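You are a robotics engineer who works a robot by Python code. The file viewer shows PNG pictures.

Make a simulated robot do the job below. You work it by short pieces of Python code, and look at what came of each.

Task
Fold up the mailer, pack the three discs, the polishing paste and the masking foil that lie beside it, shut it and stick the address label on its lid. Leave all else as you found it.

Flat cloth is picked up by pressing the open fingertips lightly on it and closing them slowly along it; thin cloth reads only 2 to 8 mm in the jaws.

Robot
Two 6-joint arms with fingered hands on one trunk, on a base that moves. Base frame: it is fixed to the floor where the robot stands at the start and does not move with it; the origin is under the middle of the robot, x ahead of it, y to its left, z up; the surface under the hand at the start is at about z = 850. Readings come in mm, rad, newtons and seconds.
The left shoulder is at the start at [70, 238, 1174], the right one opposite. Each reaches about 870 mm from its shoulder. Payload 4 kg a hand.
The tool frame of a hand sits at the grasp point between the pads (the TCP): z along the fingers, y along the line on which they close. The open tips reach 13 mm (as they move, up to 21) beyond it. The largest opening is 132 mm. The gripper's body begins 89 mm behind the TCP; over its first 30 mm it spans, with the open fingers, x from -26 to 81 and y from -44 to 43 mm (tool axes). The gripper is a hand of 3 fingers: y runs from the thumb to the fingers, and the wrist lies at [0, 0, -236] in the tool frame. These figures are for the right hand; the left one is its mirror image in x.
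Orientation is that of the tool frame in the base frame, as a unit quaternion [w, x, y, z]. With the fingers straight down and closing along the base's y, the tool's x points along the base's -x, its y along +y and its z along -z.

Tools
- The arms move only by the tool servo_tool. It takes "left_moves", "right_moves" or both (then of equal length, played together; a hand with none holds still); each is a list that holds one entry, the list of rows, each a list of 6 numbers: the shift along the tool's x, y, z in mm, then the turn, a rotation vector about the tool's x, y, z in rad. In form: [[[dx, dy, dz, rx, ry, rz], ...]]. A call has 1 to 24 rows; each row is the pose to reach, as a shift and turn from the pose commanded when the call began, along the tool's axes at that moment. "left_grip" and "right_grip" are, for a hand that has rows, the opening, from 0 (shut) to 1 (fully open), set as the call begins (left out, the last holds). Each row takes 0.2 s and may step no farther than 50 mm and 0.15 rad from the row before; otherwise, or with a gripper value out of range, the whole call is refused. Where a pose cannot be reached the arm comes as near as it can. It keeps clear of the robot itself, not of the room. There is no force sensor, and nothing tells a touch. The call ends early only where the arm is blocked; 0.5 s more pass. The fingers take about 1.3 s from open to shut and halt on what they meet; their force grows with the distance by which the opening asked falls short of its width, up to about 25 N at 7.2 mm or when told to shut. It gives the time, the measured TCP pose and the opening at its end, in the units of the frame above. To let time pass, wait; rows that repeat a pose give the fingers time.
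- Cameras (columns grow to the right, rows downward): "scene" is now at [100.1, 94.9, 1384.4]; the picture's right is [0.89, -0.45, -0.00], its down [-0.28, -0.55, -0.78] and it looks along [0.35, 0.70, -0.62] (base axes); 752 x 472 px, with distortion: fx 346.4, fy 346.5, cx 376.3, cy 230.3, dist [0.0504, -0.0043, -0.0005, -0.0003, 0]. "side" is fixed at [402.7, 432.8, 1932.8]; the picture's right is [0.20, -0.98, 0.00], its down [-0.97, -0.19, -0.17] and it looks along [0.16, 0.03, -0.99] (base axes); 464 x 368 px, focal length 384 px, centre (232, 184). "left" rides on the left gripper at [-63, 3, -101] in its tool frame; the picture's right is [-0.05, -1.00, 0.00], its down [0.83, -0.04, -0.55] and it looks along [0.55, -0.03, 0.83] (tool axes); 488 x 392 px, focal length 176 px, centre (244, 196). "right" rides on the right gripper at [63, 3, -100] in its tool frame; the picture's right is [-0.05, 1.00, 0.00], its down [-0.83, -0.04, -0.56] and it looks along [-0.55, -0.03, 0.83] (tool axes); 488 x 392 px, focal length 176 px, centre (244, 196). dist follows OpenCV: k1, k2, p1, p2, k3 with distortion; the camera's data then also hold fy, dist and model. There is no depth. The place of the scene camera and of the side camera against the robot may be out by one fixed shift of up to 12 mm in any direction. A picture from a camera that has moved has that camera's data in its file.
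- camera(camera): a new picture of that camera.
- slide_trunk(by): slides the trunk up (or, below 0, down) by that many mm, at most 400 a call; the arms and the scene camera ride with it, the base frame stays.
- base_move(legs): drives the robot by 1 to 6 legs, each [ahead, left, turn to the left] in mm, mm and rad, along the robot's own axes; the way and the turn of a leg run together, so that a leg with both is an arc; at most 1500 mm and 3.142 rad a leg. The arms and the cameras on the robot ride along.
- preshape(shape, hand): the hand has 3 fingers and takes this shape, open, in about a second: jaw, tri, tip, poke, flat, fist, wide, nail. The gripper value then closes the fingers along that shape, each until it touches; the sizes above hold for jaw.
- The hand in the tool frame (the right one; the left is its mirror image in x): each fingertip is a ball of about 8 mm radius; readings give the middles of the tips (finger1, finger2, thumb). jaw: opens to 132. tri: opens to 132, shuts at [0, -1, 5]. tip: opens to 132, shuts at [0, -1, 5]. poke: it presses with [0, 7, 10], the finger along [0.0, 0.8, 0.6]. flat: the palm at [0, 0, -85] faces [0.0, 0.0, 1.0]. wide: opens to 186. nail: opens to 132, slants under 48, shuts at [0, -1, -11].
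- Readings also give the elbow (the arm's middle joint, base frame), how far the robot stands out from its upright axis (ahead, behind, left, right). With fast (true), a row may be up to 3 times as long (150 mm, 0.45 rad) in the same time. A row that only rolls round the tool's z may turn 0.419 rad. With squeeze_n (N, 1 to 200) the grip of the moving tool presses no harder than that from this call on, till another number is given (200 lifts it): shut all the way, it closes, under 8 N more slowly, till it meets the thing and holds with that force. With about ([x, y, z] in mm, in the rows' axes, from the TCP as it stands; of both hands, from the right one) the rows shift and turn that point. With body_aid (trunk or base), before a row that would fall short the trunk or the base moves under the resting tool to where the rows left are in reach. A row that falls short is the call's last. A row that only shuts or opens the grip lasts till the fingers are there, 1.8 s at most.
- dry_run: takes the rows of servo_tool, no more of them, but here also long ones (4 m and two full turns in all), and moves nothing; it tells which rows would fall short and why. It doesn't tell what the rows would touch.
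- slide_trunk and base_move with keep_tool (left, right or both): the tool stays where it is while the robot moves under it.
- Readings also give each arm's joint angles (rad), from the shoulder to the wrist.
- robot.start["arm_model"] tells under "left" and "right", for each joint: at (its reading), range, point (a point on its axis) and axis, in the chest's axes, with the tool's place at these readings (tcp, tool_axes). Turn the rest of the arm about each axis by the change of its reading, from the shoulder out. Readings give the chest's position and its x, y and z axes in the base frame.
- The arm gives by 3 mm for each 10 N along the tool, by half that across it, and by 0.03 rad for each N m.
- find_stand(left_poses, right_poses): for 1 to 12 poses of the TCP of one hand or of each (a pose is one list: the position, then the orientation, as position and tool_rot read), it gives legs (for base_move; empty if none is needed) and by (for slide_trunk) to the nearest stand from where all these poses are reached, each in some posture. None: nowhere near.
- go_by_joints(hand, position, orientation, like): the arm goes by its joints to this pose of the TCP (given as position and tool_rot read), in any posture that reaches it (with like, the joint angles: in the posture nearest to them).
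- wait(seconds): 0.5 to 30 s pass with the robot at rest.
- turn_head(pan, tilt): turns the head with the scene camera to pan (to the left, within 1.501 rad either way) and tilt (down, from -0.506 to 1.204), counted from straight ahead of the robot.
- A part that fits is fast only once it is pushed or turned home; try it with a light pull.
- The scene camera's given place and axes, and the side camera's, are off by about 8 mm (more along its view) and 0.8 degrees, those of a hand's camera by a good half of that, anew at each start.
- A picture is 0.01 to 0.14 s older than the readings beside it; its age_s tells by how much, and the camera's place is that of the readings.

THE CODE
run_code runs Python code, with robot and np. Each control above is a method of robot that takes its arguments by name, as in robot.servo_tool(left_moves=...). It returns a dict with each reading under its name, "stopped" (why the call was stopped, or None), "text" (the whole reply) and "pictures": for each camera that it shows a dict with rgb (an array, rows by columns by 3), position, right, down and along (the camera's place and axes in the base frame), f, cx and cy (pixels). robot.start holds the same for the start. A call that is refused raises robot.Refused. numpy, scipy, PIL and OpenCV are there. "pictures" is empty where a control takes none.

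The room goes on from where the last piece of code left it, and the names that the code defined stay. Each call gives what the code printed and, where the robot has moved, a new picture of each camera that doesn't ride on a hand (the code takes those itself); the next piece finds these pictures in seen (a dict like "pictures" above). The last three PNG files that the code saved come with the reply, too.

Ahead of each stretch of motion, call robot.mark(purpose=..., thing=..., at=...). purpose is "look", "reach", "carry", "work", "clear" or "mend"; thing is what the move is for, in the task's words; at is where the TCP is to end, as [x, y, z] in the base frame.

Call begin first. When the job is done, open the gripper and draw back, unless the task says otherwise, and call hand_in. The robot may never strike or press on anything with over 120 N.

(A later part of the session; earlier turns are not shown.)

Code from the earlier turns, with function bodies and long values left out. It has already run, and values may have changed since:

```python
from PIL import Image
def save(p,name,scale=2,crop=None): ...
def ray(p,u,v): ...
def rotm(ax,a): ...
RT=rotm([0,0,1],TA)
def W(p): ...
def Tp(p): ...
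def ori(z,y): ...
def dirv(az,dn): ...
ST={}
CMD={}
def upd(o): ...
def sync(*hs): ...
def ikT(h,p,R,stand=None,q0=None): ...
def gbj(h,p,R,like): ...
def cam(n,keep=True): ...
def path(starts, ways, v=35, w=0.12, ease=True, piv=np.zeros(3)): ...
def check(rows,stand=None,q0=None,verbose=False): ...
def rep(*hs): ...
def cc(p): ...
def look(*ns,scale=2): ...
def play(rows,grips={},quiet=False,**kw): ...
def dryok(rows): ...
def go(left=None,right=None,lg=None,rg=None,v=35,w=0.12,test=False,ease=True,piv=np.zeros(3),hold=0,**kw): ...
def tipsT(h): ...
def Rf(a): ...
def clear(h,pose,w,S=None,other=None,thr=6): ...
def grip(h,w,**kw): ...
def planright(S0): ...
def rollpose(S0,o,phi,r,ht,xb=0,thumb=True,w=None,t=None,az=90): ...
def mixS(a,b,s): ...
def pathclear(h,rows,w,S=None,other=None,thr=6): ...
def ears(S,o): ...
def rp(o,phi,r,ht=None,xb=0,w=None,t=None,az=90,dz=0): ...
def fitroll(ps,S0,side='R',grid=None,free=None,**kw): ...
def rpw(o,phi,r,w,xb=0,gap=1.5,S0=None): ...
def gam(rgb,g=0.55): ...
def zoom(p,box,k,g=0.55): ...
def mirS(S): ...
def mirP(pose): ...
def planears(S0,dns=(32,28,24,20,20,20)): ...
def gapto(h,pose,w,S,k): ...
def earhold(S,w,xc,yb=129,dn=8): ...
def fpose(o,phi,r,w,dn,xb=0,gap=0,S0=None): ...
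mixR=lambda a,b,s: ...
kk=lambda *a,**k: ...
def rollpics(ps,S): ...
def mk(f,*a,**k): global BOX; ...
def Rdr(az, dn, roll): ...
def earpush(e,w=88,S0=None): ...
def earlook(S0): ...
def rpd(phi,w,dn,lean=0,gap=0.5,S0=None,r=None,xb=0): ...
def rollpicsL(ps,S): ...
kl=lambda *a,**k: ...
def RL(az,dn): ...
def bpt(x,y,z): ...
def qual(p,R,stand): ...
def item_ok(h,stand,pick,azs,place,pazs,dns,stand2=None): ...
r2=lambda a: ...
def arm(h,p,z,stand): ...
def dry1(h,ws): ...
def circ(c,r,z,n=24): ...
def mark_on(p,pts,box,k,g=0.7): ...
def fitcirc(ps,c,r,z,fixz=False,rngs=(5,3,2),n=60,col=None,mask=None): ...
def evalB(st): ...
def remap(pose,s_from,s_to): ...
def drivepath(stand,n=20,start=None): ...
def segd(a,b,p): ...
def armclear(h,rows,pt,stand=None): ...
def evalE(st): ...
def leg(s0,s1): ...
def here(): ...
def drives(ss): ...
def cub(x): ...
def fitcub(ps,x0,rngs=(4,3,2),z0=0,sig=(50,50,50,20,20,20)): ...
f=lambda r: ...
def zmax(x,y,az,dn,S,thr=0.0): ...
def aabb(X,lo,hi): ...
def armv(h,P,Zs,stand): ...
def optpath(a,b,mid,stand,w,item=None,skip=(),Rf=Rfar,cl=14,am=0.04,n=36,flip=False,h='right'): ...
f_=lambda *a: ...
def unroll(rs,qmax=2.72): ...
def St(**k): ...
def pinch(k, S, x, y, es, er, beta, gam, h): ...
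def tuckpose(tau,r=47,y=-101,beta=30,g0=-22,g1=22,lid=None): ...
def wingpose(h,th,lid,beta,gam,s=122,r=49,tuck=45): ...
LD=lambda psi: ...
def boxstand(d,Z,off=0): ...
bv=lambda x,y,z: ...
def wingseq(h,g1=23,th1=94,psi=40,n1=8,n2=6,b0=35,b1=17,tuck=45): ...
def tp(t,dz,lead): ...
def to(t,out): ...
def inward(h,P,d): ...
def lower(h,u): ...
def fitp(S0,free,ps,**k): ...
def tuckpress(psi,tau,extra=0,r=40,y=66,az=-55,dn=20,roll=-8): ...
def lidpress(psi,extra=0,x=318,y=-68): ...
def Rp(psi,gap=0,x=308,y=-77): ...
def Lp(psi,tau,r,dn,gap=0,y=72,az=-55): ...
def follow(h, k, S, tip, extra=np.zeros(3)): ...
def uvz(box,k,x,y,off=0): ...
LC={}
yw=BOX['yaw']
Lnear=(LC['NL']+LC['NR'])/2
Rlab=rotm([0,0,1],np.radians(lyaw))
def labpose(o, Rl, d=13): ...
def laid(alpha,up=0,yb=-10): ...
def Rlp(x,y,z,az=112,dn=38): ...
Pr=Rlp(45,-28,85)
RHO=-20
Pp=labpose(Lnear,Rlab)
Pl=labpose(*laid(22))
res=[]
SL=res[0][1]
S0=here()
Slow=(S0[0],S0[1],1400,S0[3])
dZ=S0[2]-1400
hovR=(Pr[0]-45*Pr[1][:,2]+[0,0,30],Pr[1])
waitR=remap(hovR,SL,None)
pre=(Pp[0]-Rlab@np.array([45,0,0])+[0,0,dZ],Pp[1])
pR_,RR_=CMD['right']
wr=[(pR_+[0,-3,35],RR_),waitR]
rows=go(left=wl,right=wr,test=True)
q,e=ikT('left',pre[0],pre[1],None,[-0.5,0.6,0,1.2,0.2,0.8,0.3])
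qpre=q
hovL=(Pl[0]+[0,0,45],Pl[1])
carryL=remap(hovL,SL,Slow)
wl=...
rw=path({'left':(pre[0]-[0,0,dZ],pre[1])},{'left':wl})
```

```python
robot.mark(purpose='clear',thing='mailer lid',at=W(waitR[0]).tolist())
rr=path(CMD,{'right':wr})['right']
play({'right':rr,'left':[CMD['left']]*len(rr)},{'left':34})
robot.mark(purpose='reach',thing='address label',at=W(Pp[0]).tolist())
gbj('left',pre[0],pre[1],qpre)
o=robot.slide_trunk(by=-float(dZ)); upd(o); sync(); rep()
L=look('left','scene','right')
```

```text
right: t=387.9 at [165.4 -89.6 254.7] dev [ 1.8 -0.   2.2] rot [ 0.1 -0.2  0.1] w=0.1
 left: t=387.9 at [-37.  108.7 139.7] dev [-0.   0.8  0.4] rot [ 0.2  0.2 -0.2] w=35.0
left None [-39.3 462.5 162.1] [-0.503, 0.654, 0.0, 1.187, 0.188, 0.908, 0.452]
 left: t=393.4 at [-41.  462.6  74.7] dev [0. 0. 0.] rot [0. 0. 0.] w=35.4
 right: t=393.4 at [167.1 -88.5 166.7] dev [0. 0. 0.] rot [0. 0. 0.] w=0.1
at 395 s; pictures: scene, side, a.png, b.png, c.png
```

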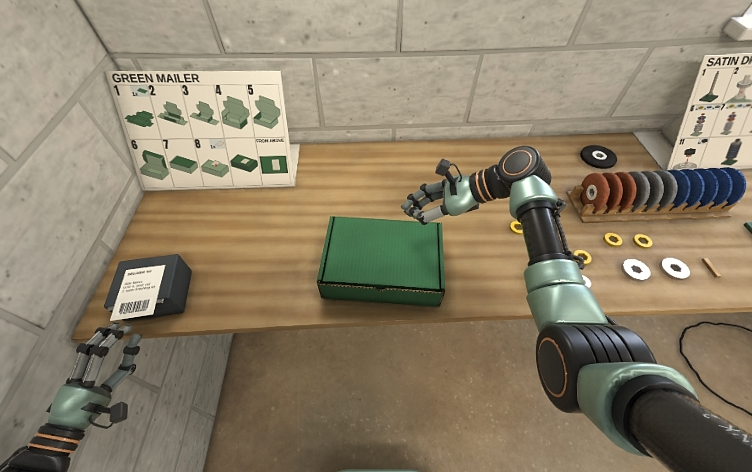

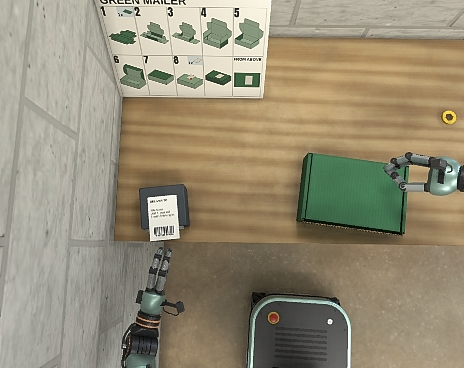

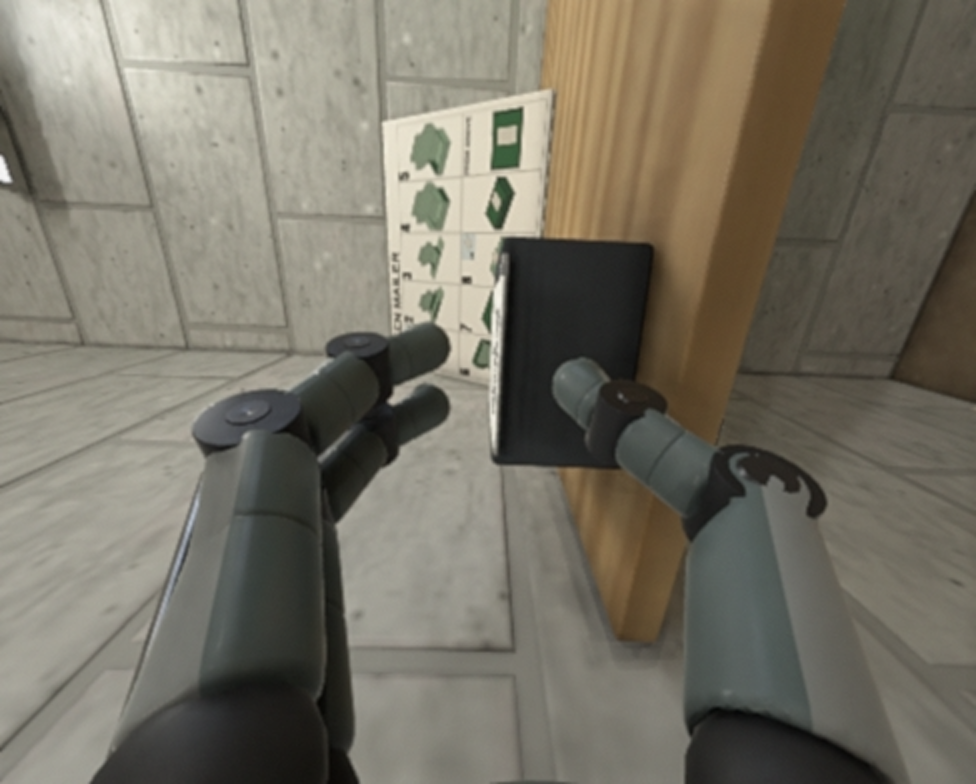

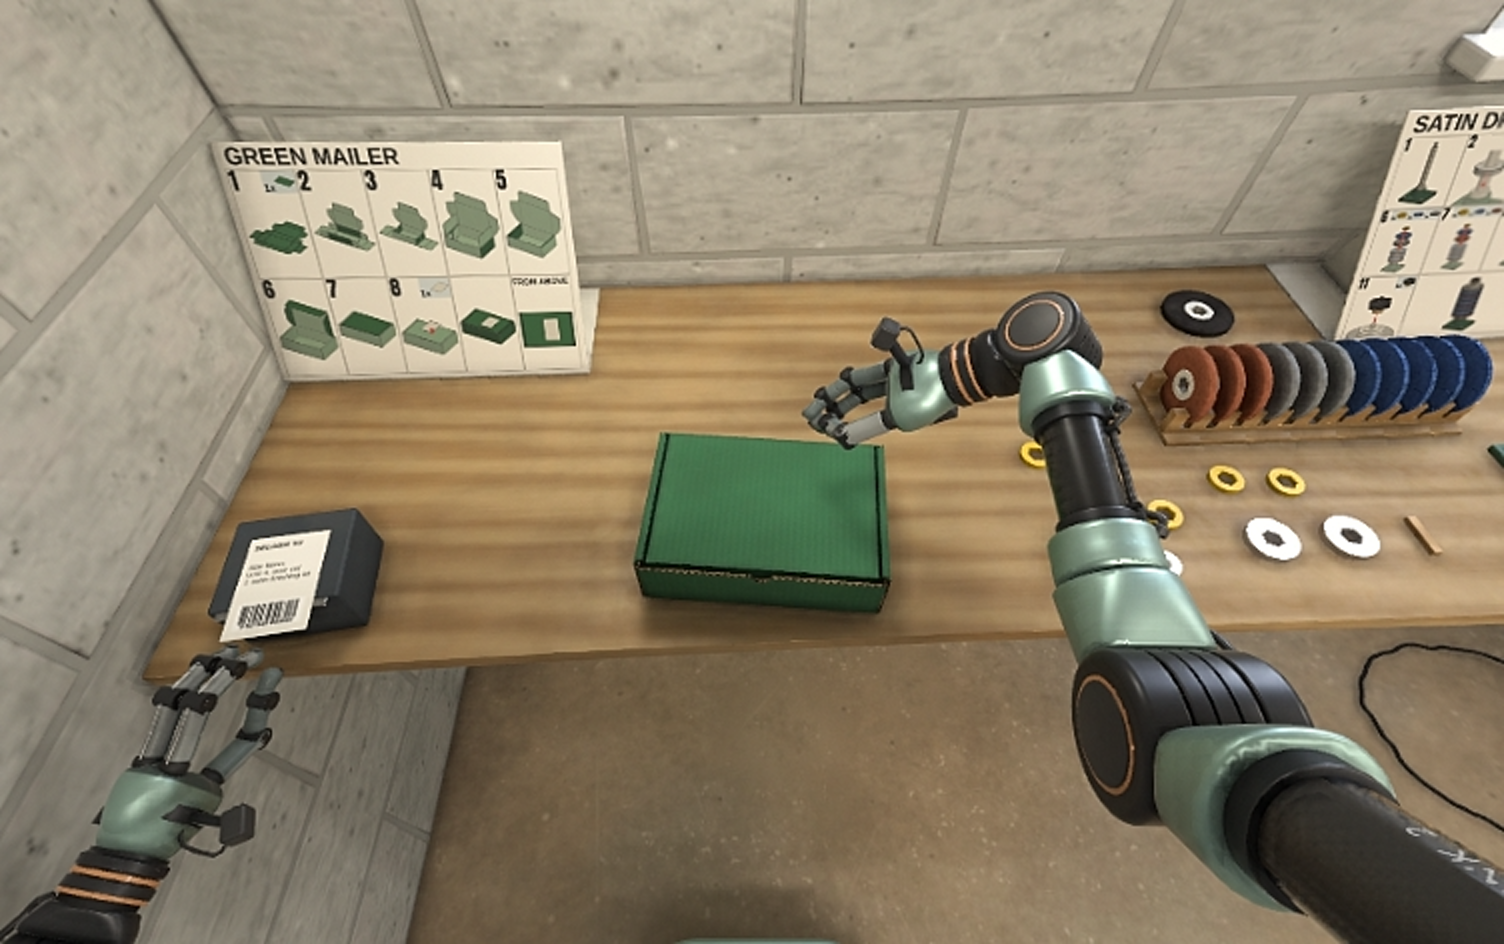

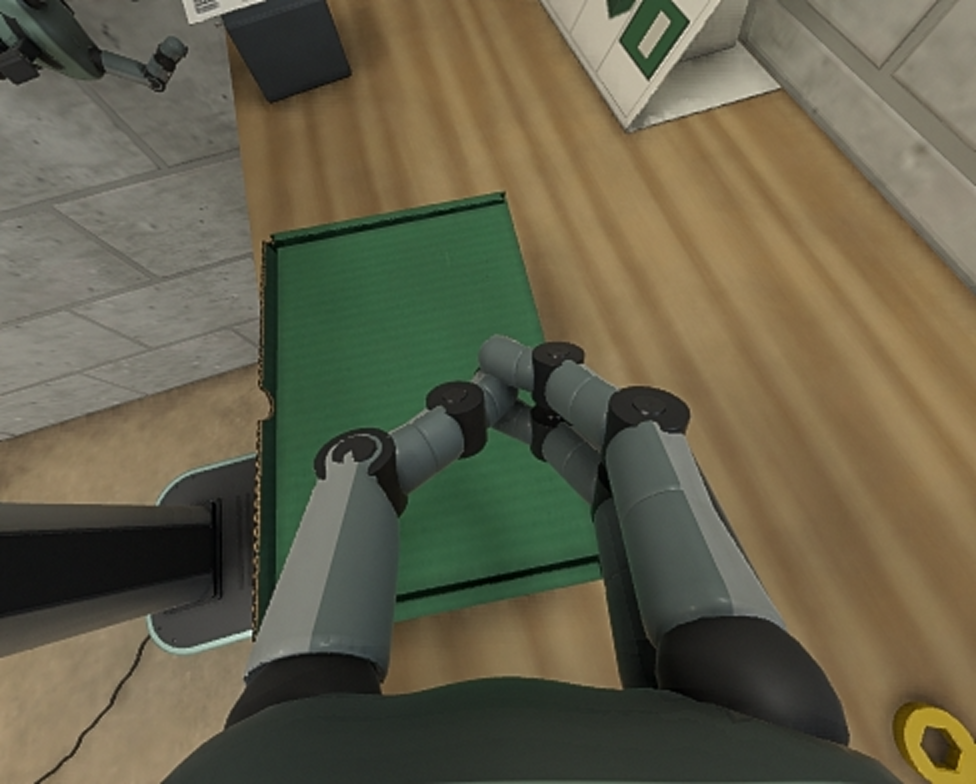

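```python
pl_=L['left']
Image.fromarray(mark_on(pl_,[LC[k] for k in('NL','NR','FL','FR')],(205,110,305,245),8)).save('b.png')
tgt=(Pp[0]+[0,0,0.8],Pp[1])
go(left=[tgt],v=16)
grip('left',0,squeeze_n=8); rep('left'); print(tipsT('left').round(1))
pq=cam('left'); pz=cam('scene'); save(pq,'a.png'); Image.fromarray(zoom(pz,(85,240,205,360),8,0.8)).save('c.png')
```

```text
left: t=398.0 at [  5.3 468.   74.7] dev [ 0.8  0.4 -0.8] rot [-0.2  0.1  0.1] w=35.4
left width 0.0 [[-12.2, 6.6, 6.3], [12.8, 8.0, 5.3], [0.9, -7.0, 3.9]] t 400.1
 left: t=400.1 at [  5.2 467.9  74.3] dev [ 0.7  0.3 -1.2] rot [0.  0.  0.1] w=0.0
[[  8.5 454.6  80.9]
 [ 13.3 479.1  82.3]
 [  9.2 467.9  67.3]]
at 400 s; pictures: scene, side, b.png, a.png, c.png
```

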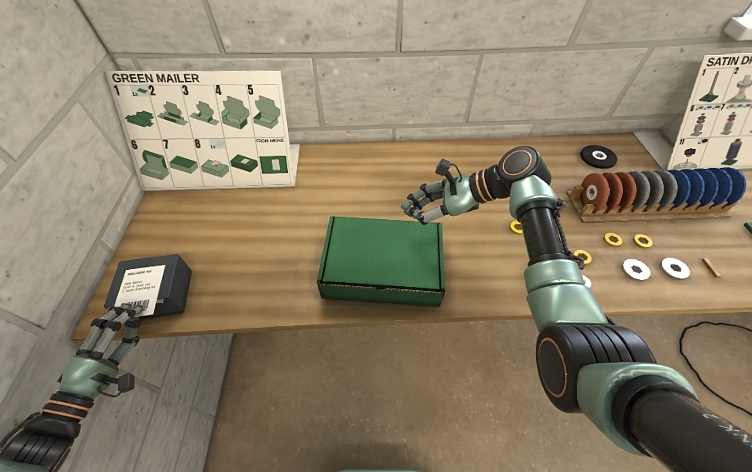

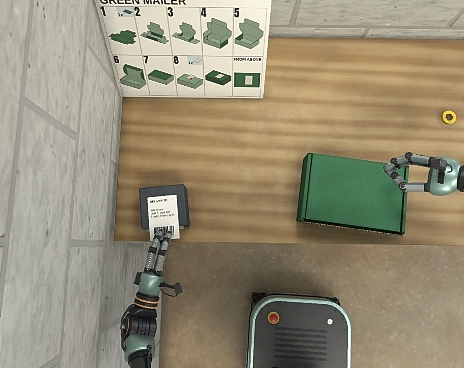

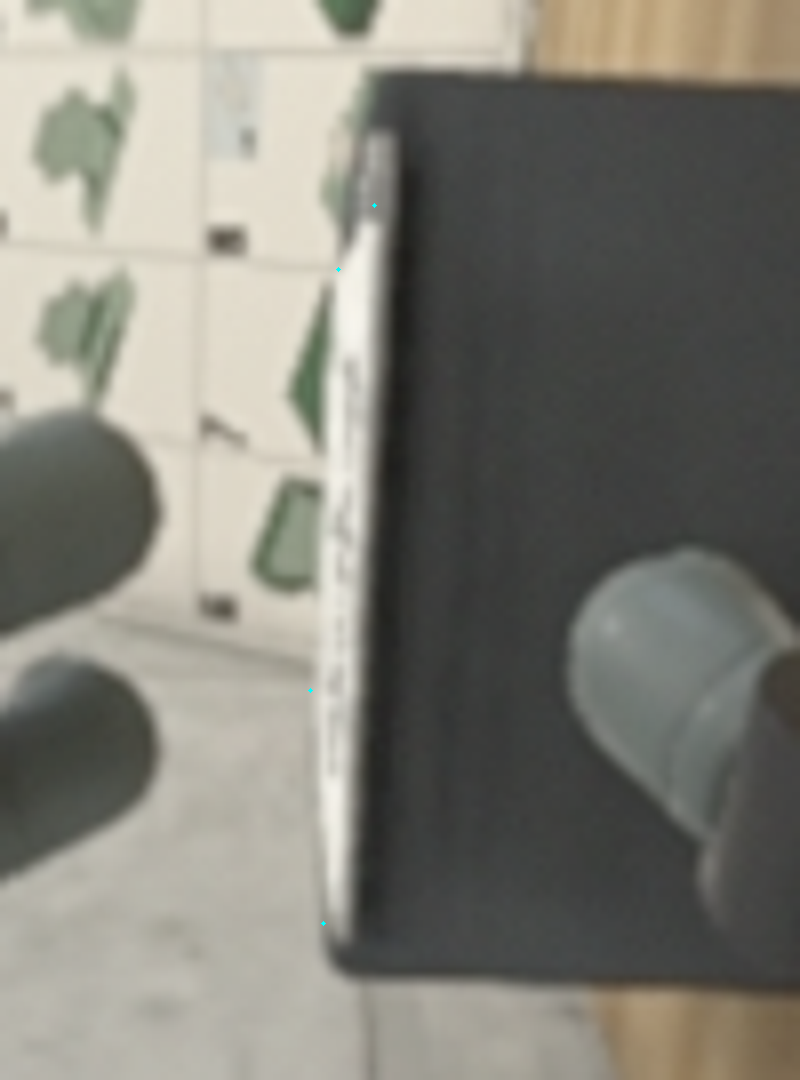

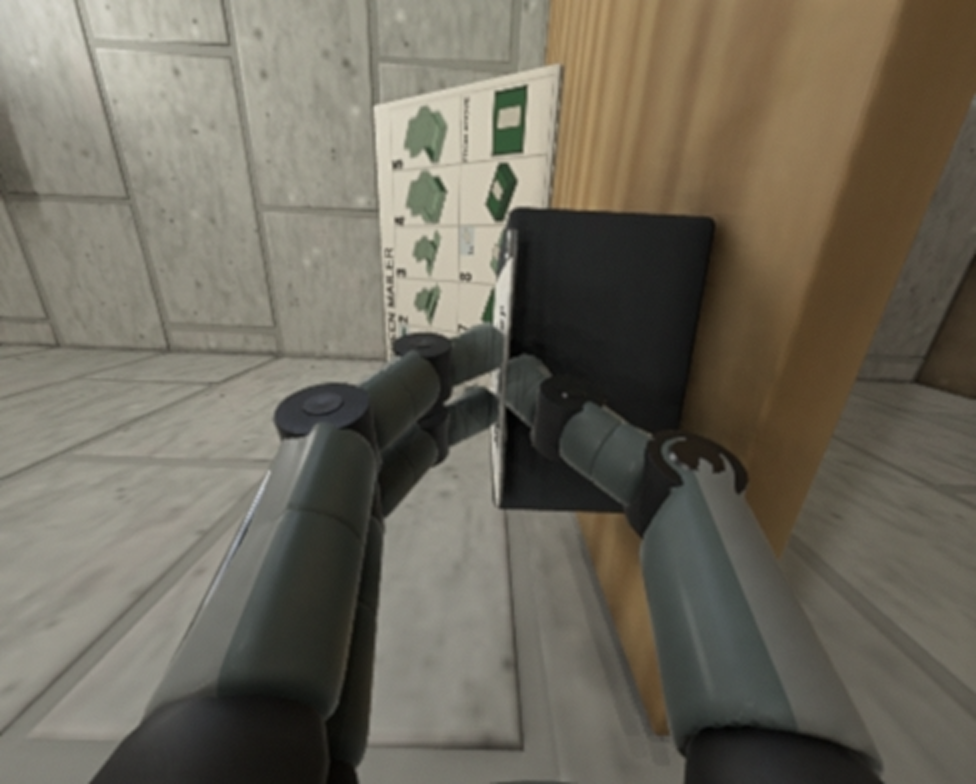

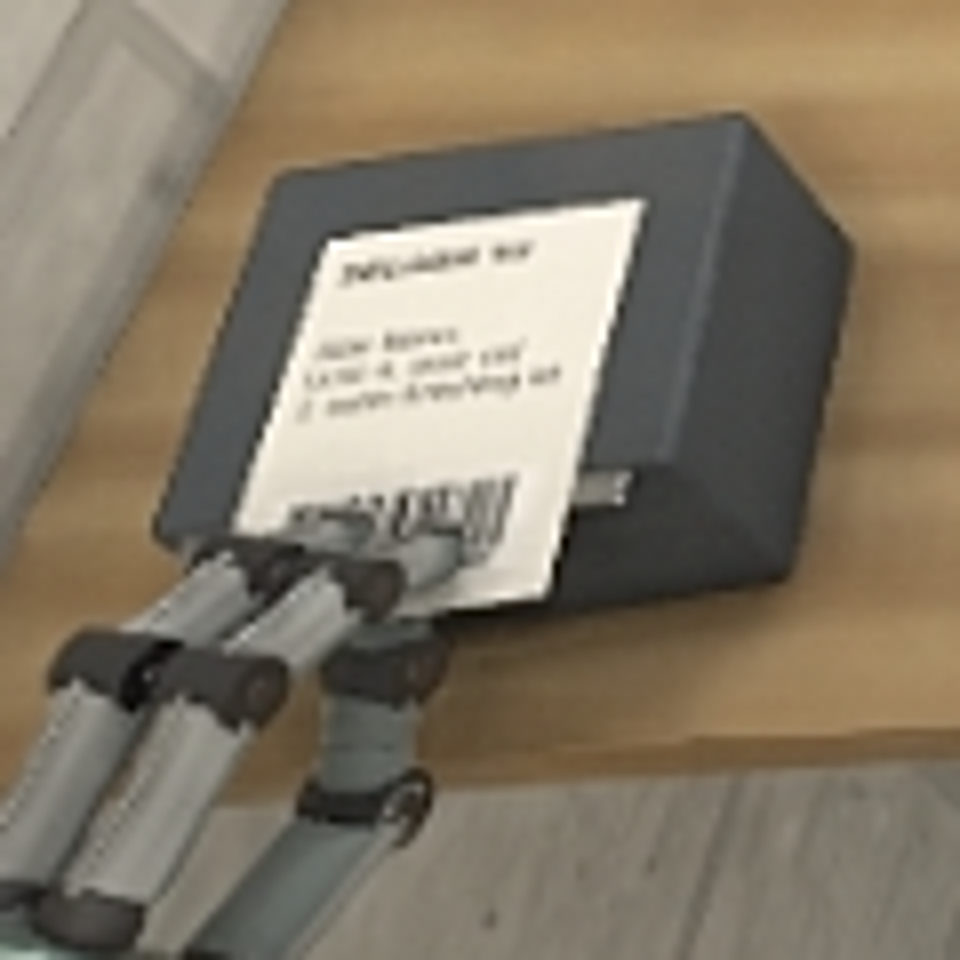

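```python
import inspect
V0=look('scene','left','side')
```

```text
at 403 s; pictures: a.png, b.png, c.png
```

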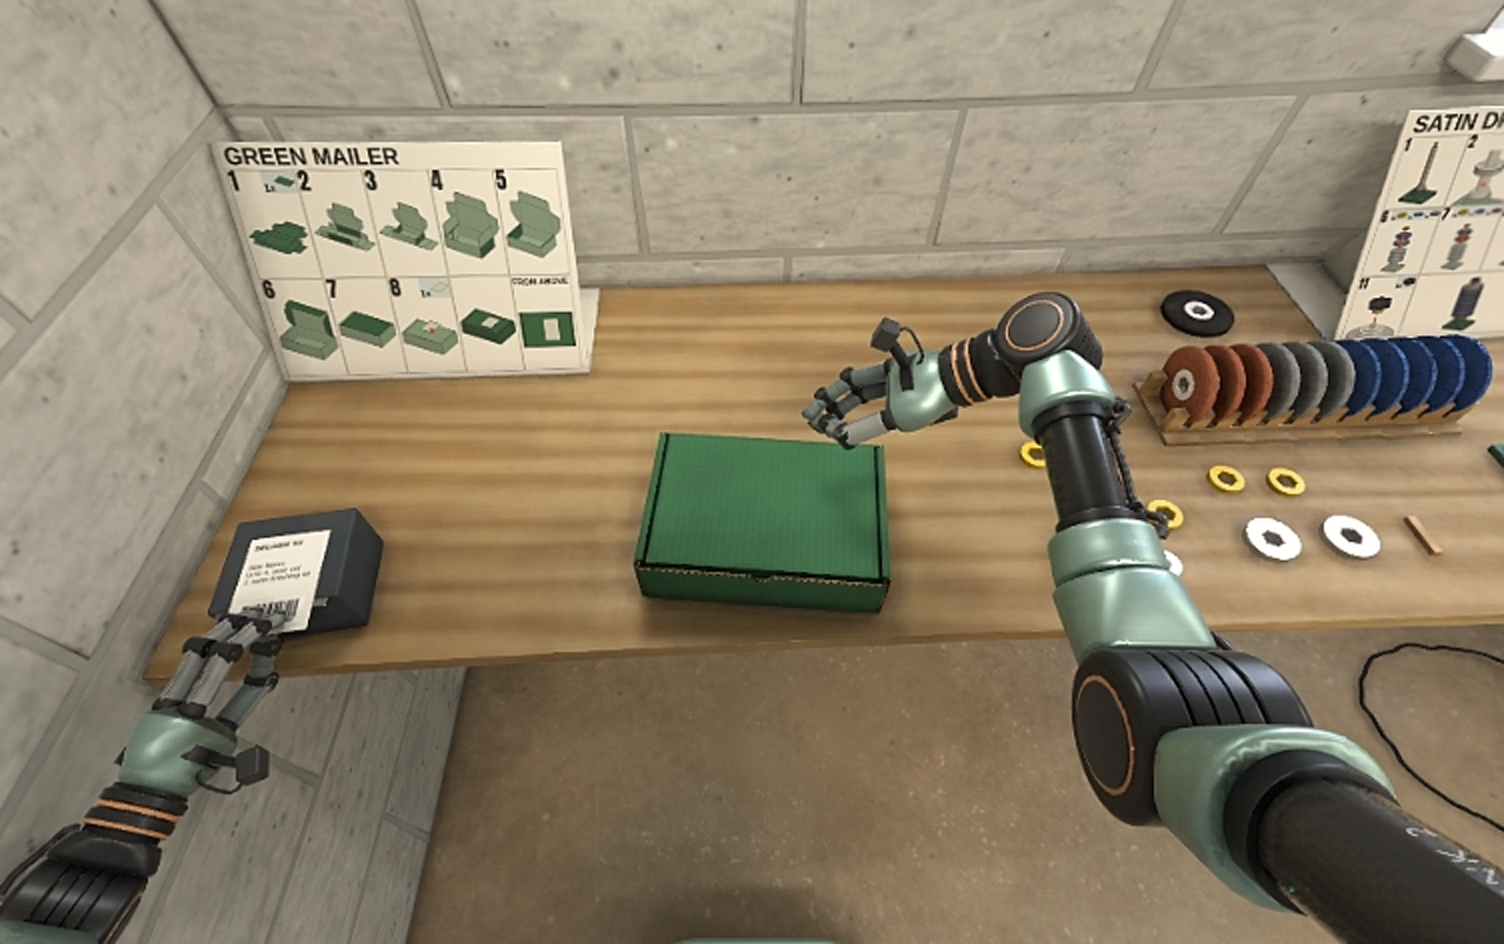

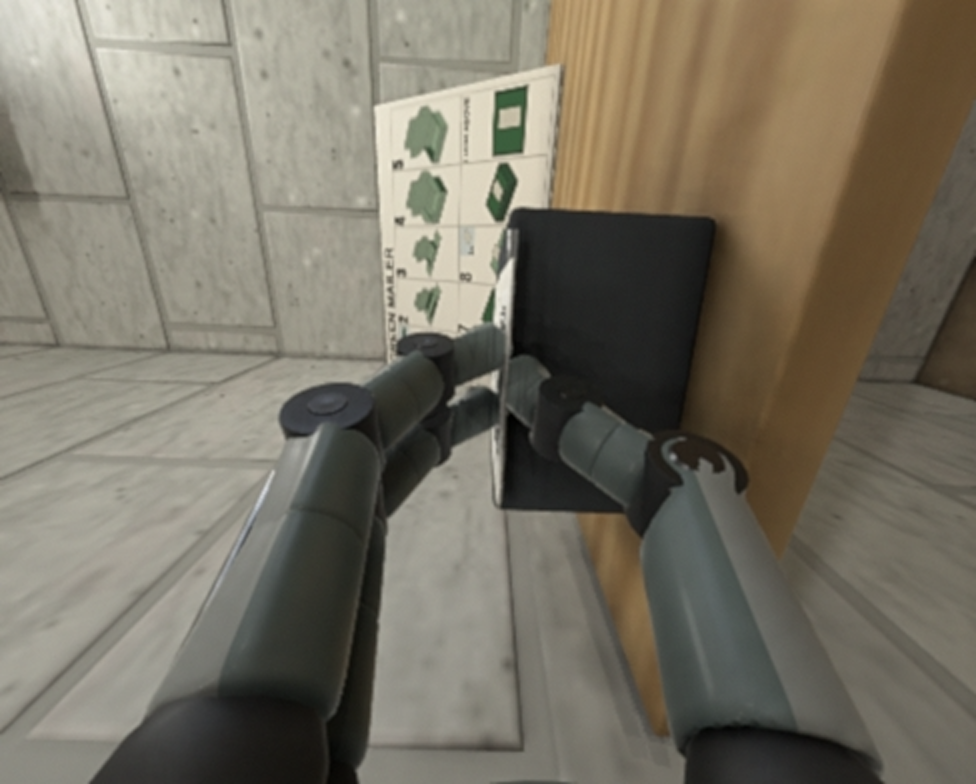

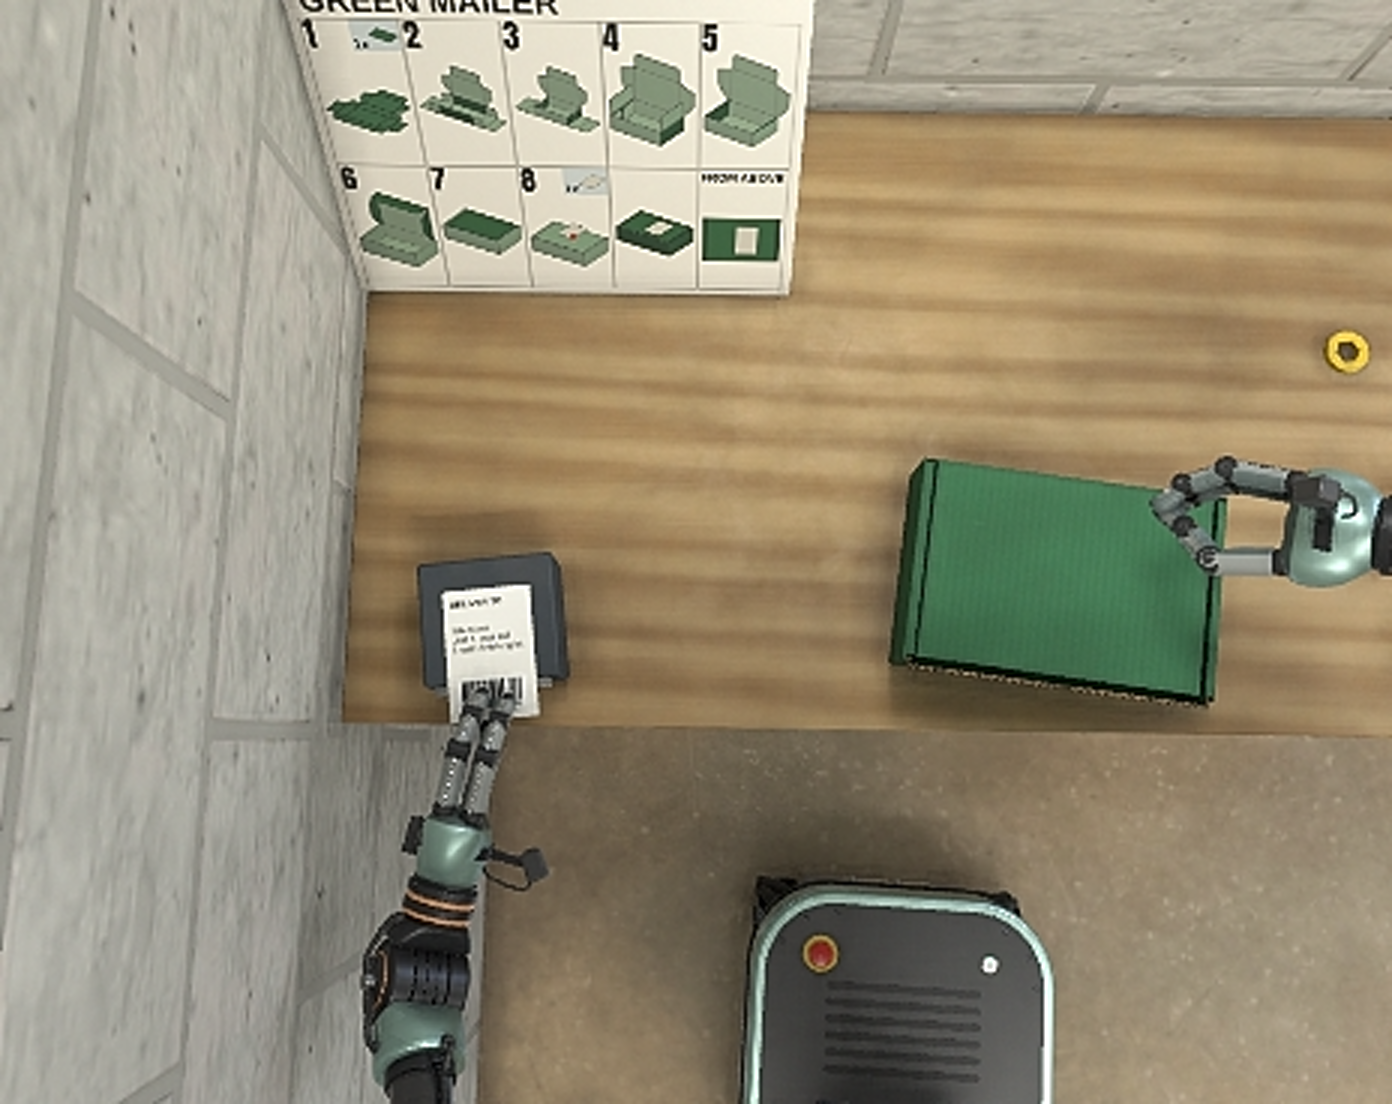

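```python
robot.mark(purpose='carry',thing='address label',at=W(carryL[0]).tolist())
go(left=[(Pp[0]+[-4,0,24],Pp[1])],v=8)
print(ST['left_fingertips'])
V1=look('scene','left','side')
```

```text
left: t=404.4 at [  1.6 469.1  92.7] dev [ 1.   1.5 -6. ] rot [0.2 0.9 0.3] w=0.0
[[-11.8, -0.6, 2.8], [11.9, 2.0, 4.1], [-0.2, -14.7, 7.7]]
at 406 s; pictures: scene, side, a.png, b.png, c.png
```

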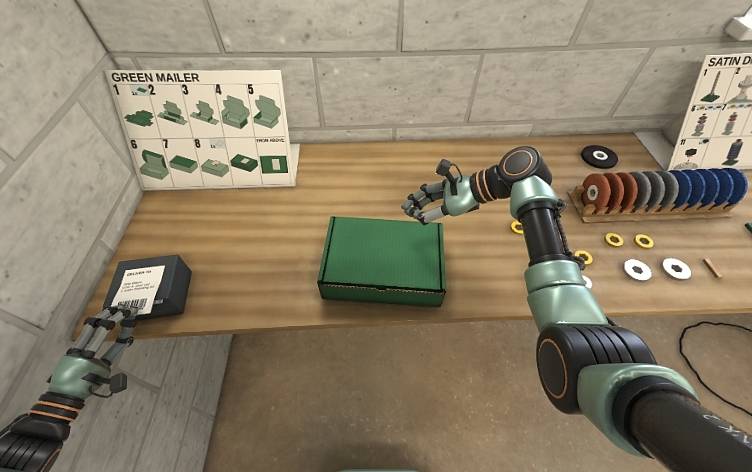

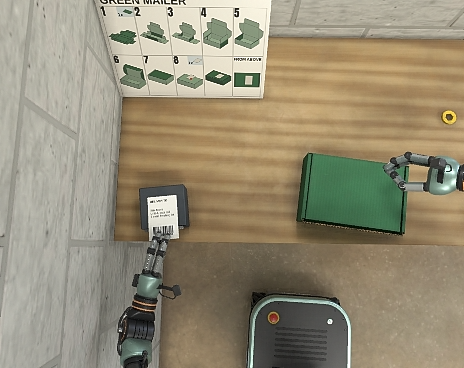

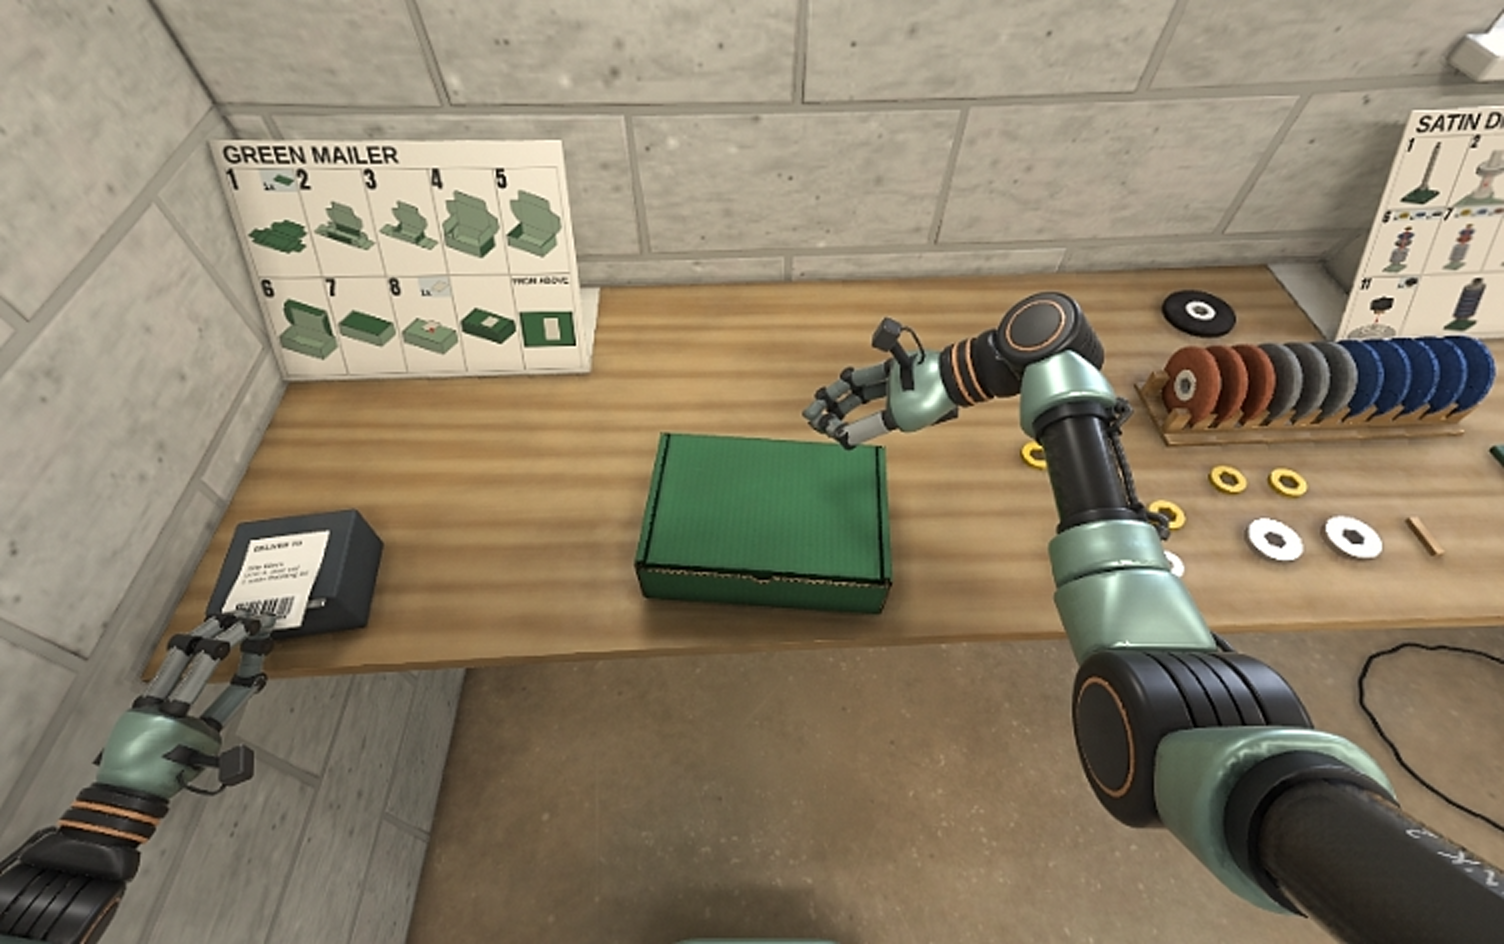

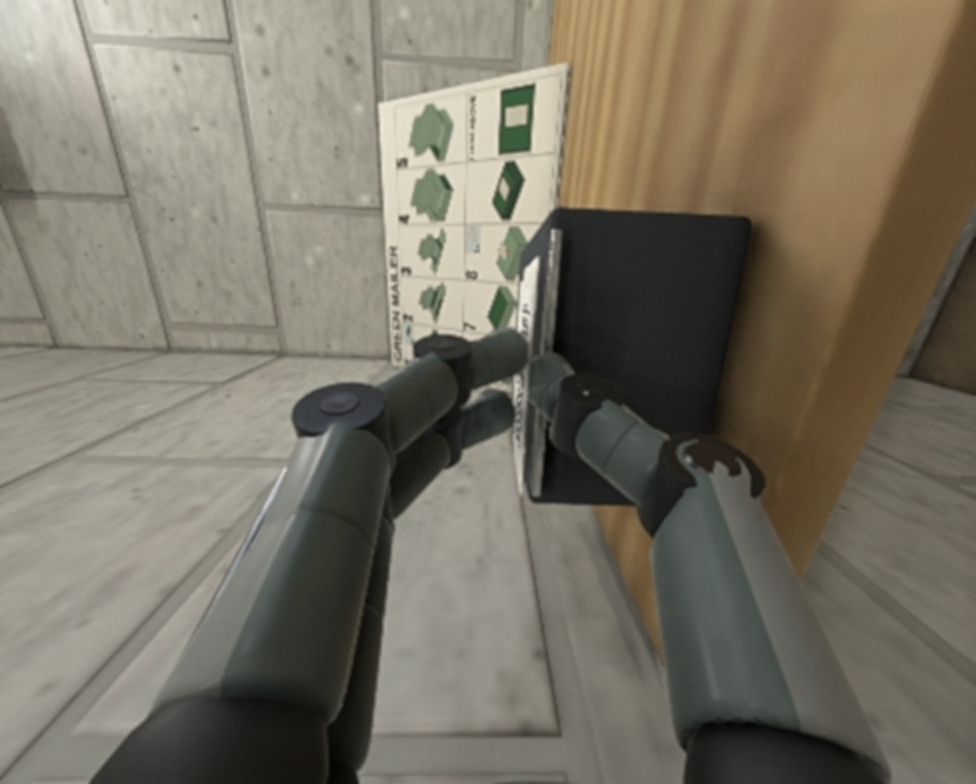

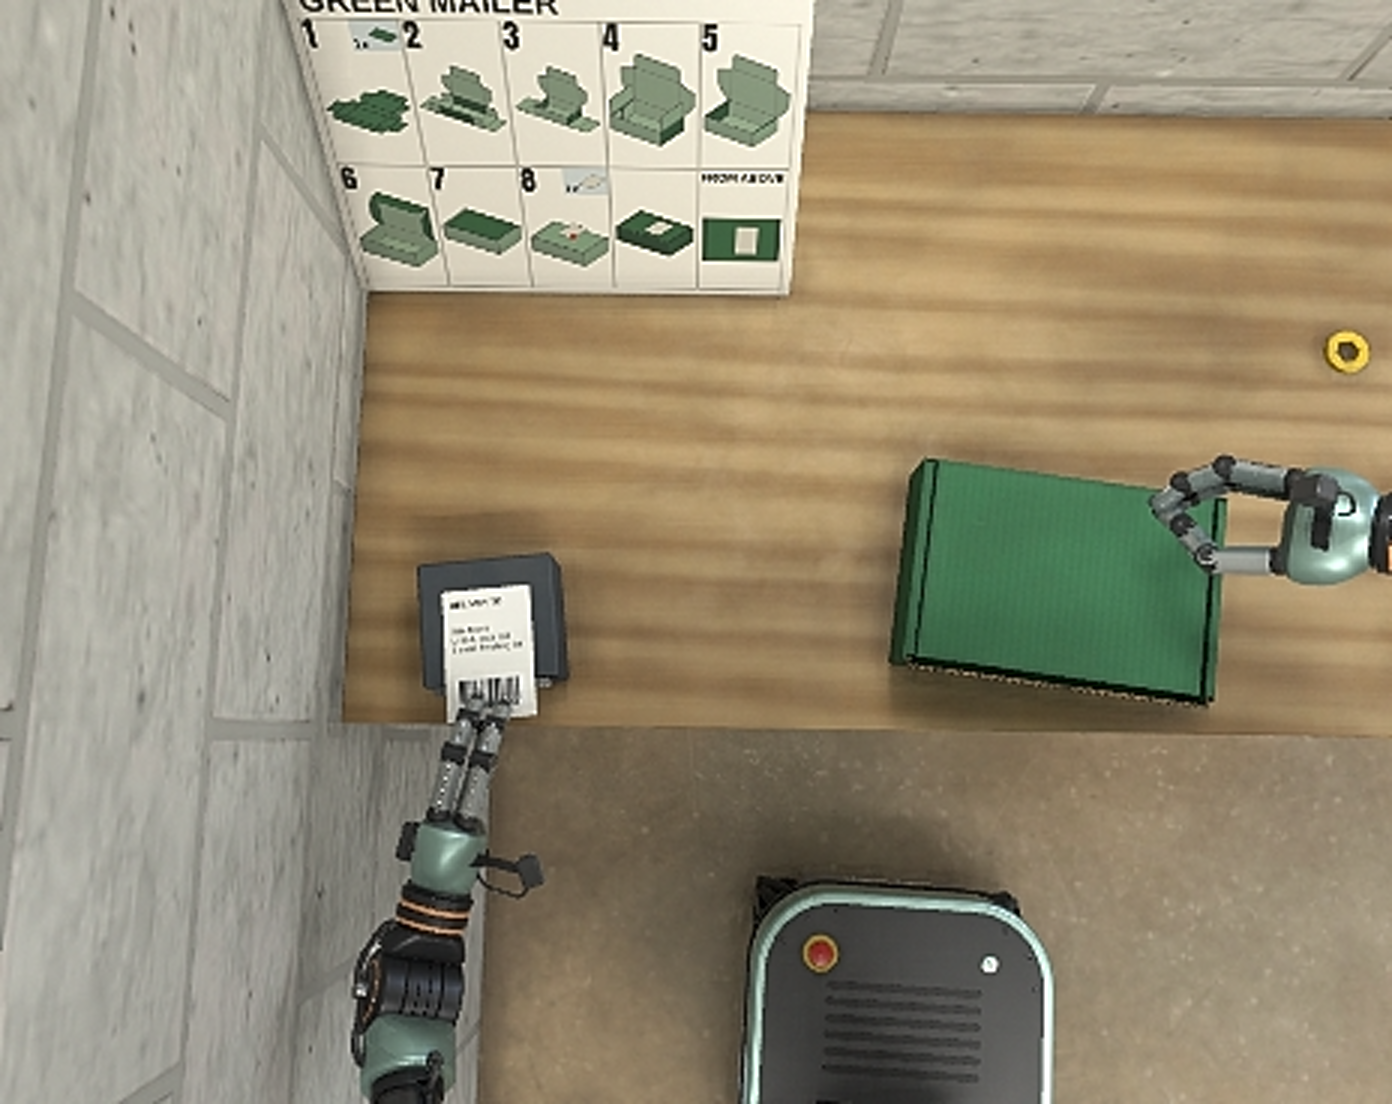

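```python
a=np.hstack([zoom(V0['scene'],(85,240,205,345),6,0.8),zoom(V1['scene'],(85,240,205,345),6,0.8)])
b=np.hstack([zoom(V0['left'],(210,90,320,270),6,0.6),zoom(V1['left'],(210,90,320,270),6,0.6)])
c=np.hstack([zoom(V0['side'],(130,175,200,255),10,0.8),zoom(V1['side'],(130,175,200,255),10,0.8)])
for im,f in zip((a,b,c),'abc'): Image.fromarray(im).save(f+'.png')
o=robot.camera(camera='left'); print(o['text'][:900])
```

```text
taken
at 408 s; pictures: a.png, b.png, c.png
```

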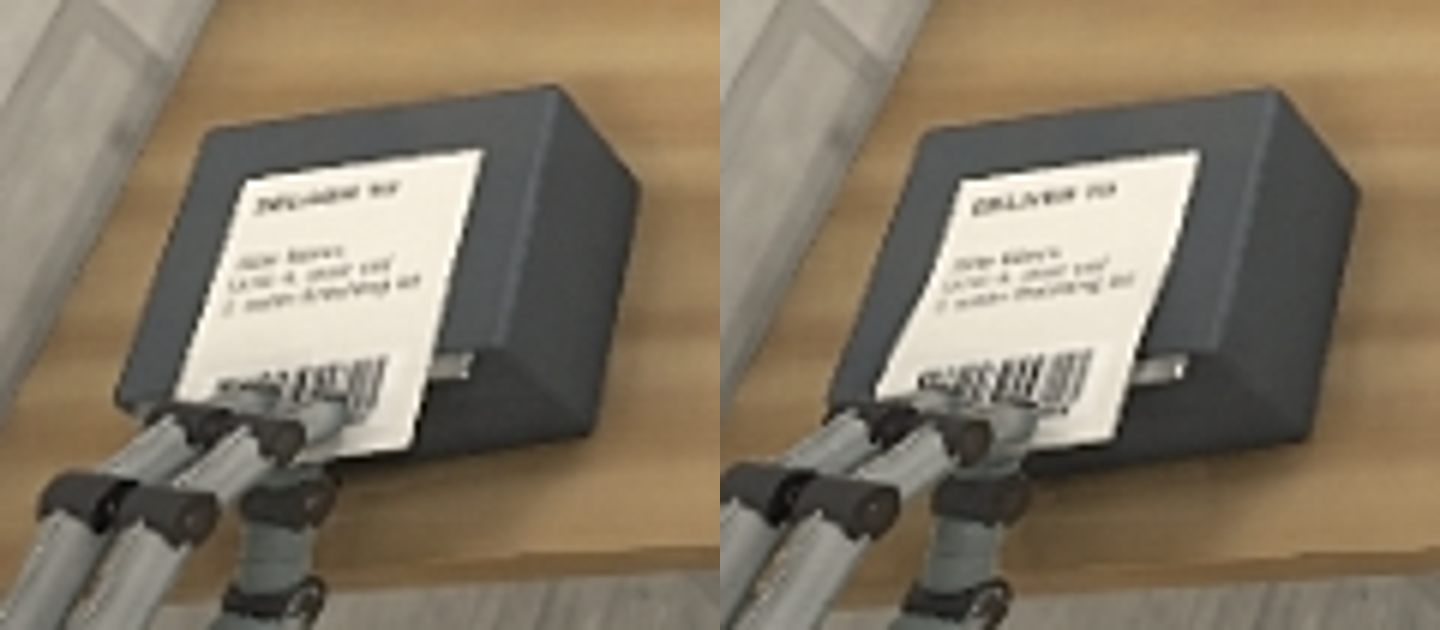

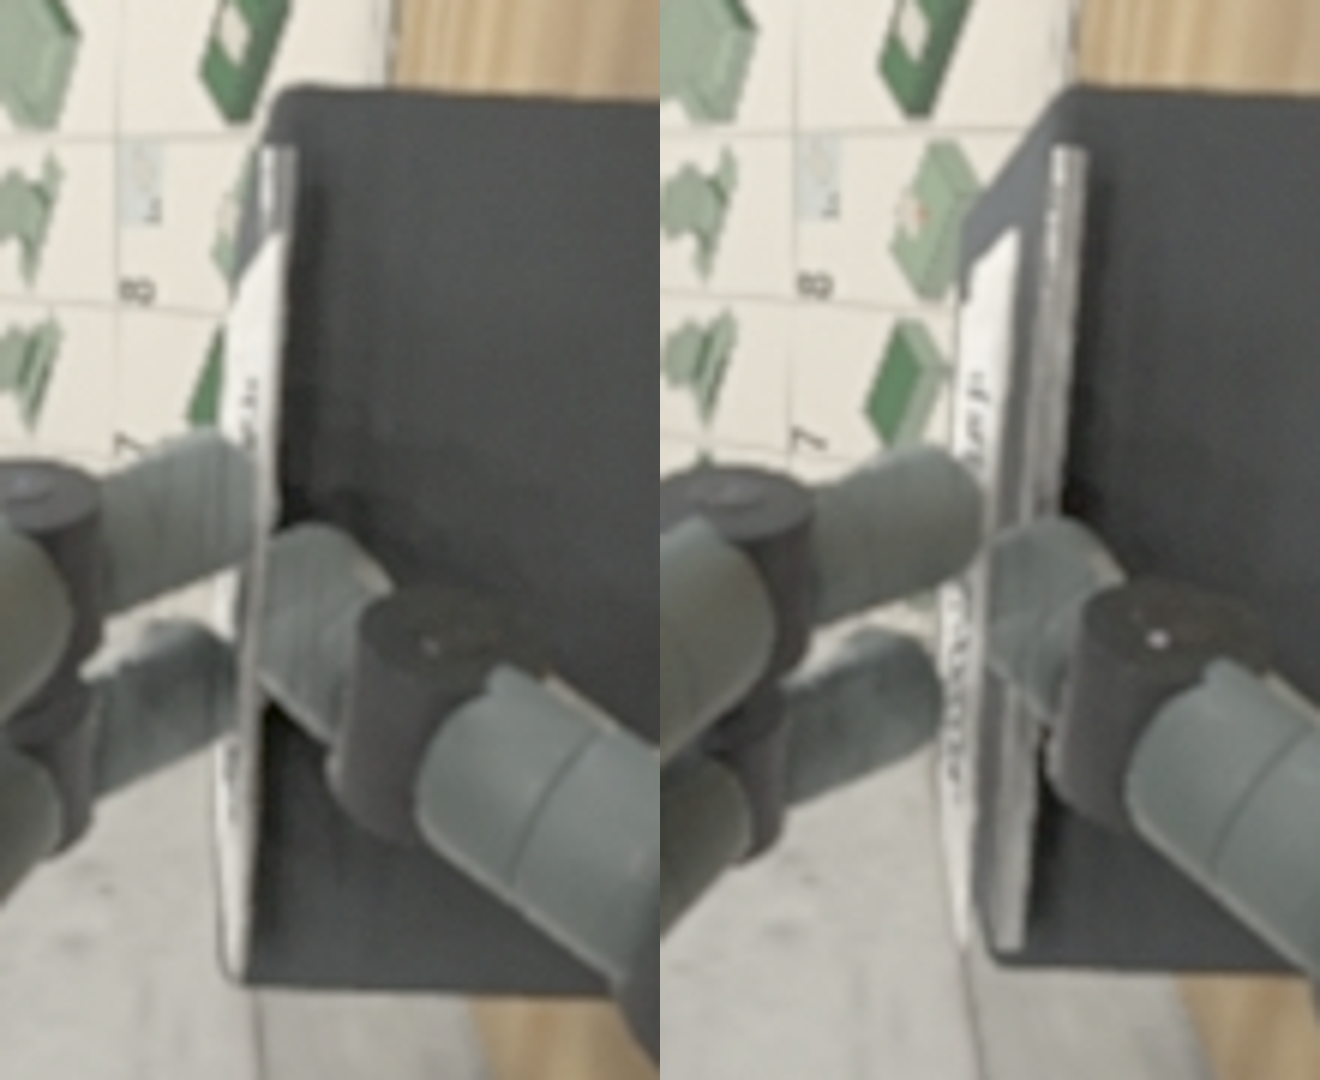

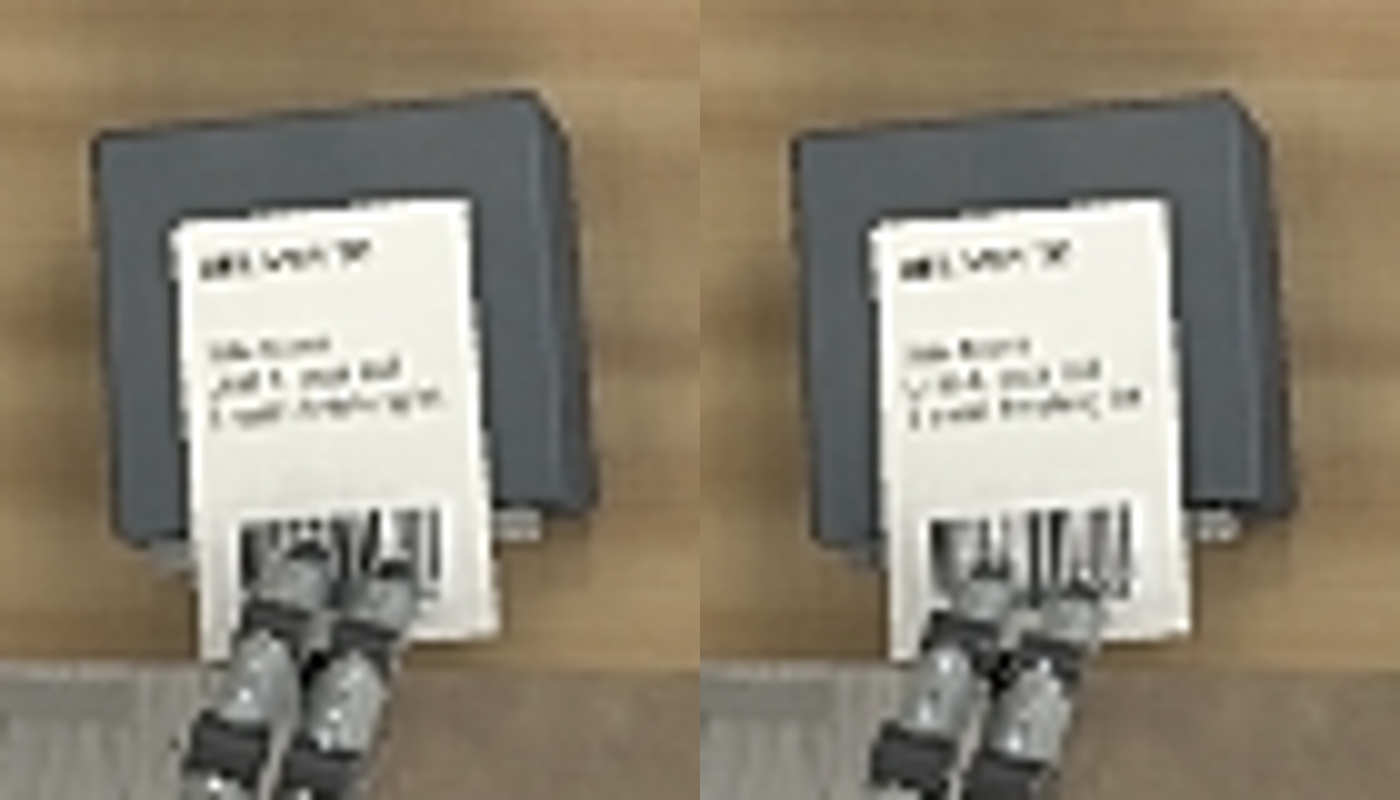

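```python
from scipy.ndimage import map_coordinates
ul=(LC['FR']-LC['NR']); ul[2]=0; ul/=np.linalg.norm(ul); nl=np.array([-ul[1],ul[0],0])
def onplane(p,u,v,P0,n):
    q=cc(p); d=RT.T@ray(q,u,v); o=Tp(q['position']); return o+d*((P0-o)@n)/(d@n)
def edgeprof(p,vs,u0,u1,P0):
    g=p['rgb'].astype(float).mean(2); out=[]
    for v in vs:
        us=np.arange(u0,u1,0.1); I=map_coordinates(g,[np.full_like(us,v),us],order=1)
        idx=np.where(I>150)[0]
        if len(idx)==0: continue
        i=idx[-1]; X=onplane(p,us[i],v,P0,nl); out.append(((X-LC['NR'])@ul,X[2]))
    return np.array(out)
for V in (V0,V1):
    print(edgeprof(V['scene'],range(266,314,2),140,168,LC['NR']).round(1).tolist())
```

```text
[[109.2, 78.1], [104.6, 77.4], [99.2, 78.1], [94.4, 77.8], [89.5, 77.8], [84.2, 78.4], [79.6, 78.1], [74.6, 78.4], [70.0, 78.1], [65.0, 78.7], [60.3, 78.7], [56.0, 78.0], [51.3, 78.3], [46.7, 78.3], [42.4, 78.0], [38.0, 77.6], [33.4, 77.9], [29.7, 76.6], [24.9, 77.2], [20.1, 78.1], [16.1, 77.5], [12.0, 77.1], [7.3, 78.0], [3.5, 77.0]]
[[109.6, 78.4], [104.1, 79.1], [99.6, 78.4], [94.5, 78.8], [89.0, 79.8], [84.5, 79.1], [79.9, 78.8], [74.9, 79.1], [69.5, 80.5], [64.4, 81.1], [59.3, 82.1], [54.0, 83.4], [49.1, 84.0], [44.0, 85.3], [39.4, 85.5], [34.6, 86.1], [29.6, 87.4], [25.8, 86.4], [35.1, 58.3], [16.8, 87.2], [12.6, 87.1], [8.0, 88.0], [4.0, 87.6], [-0.3, 87.9]]
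at 408 s; pictures: none, as the robot has not moved
```

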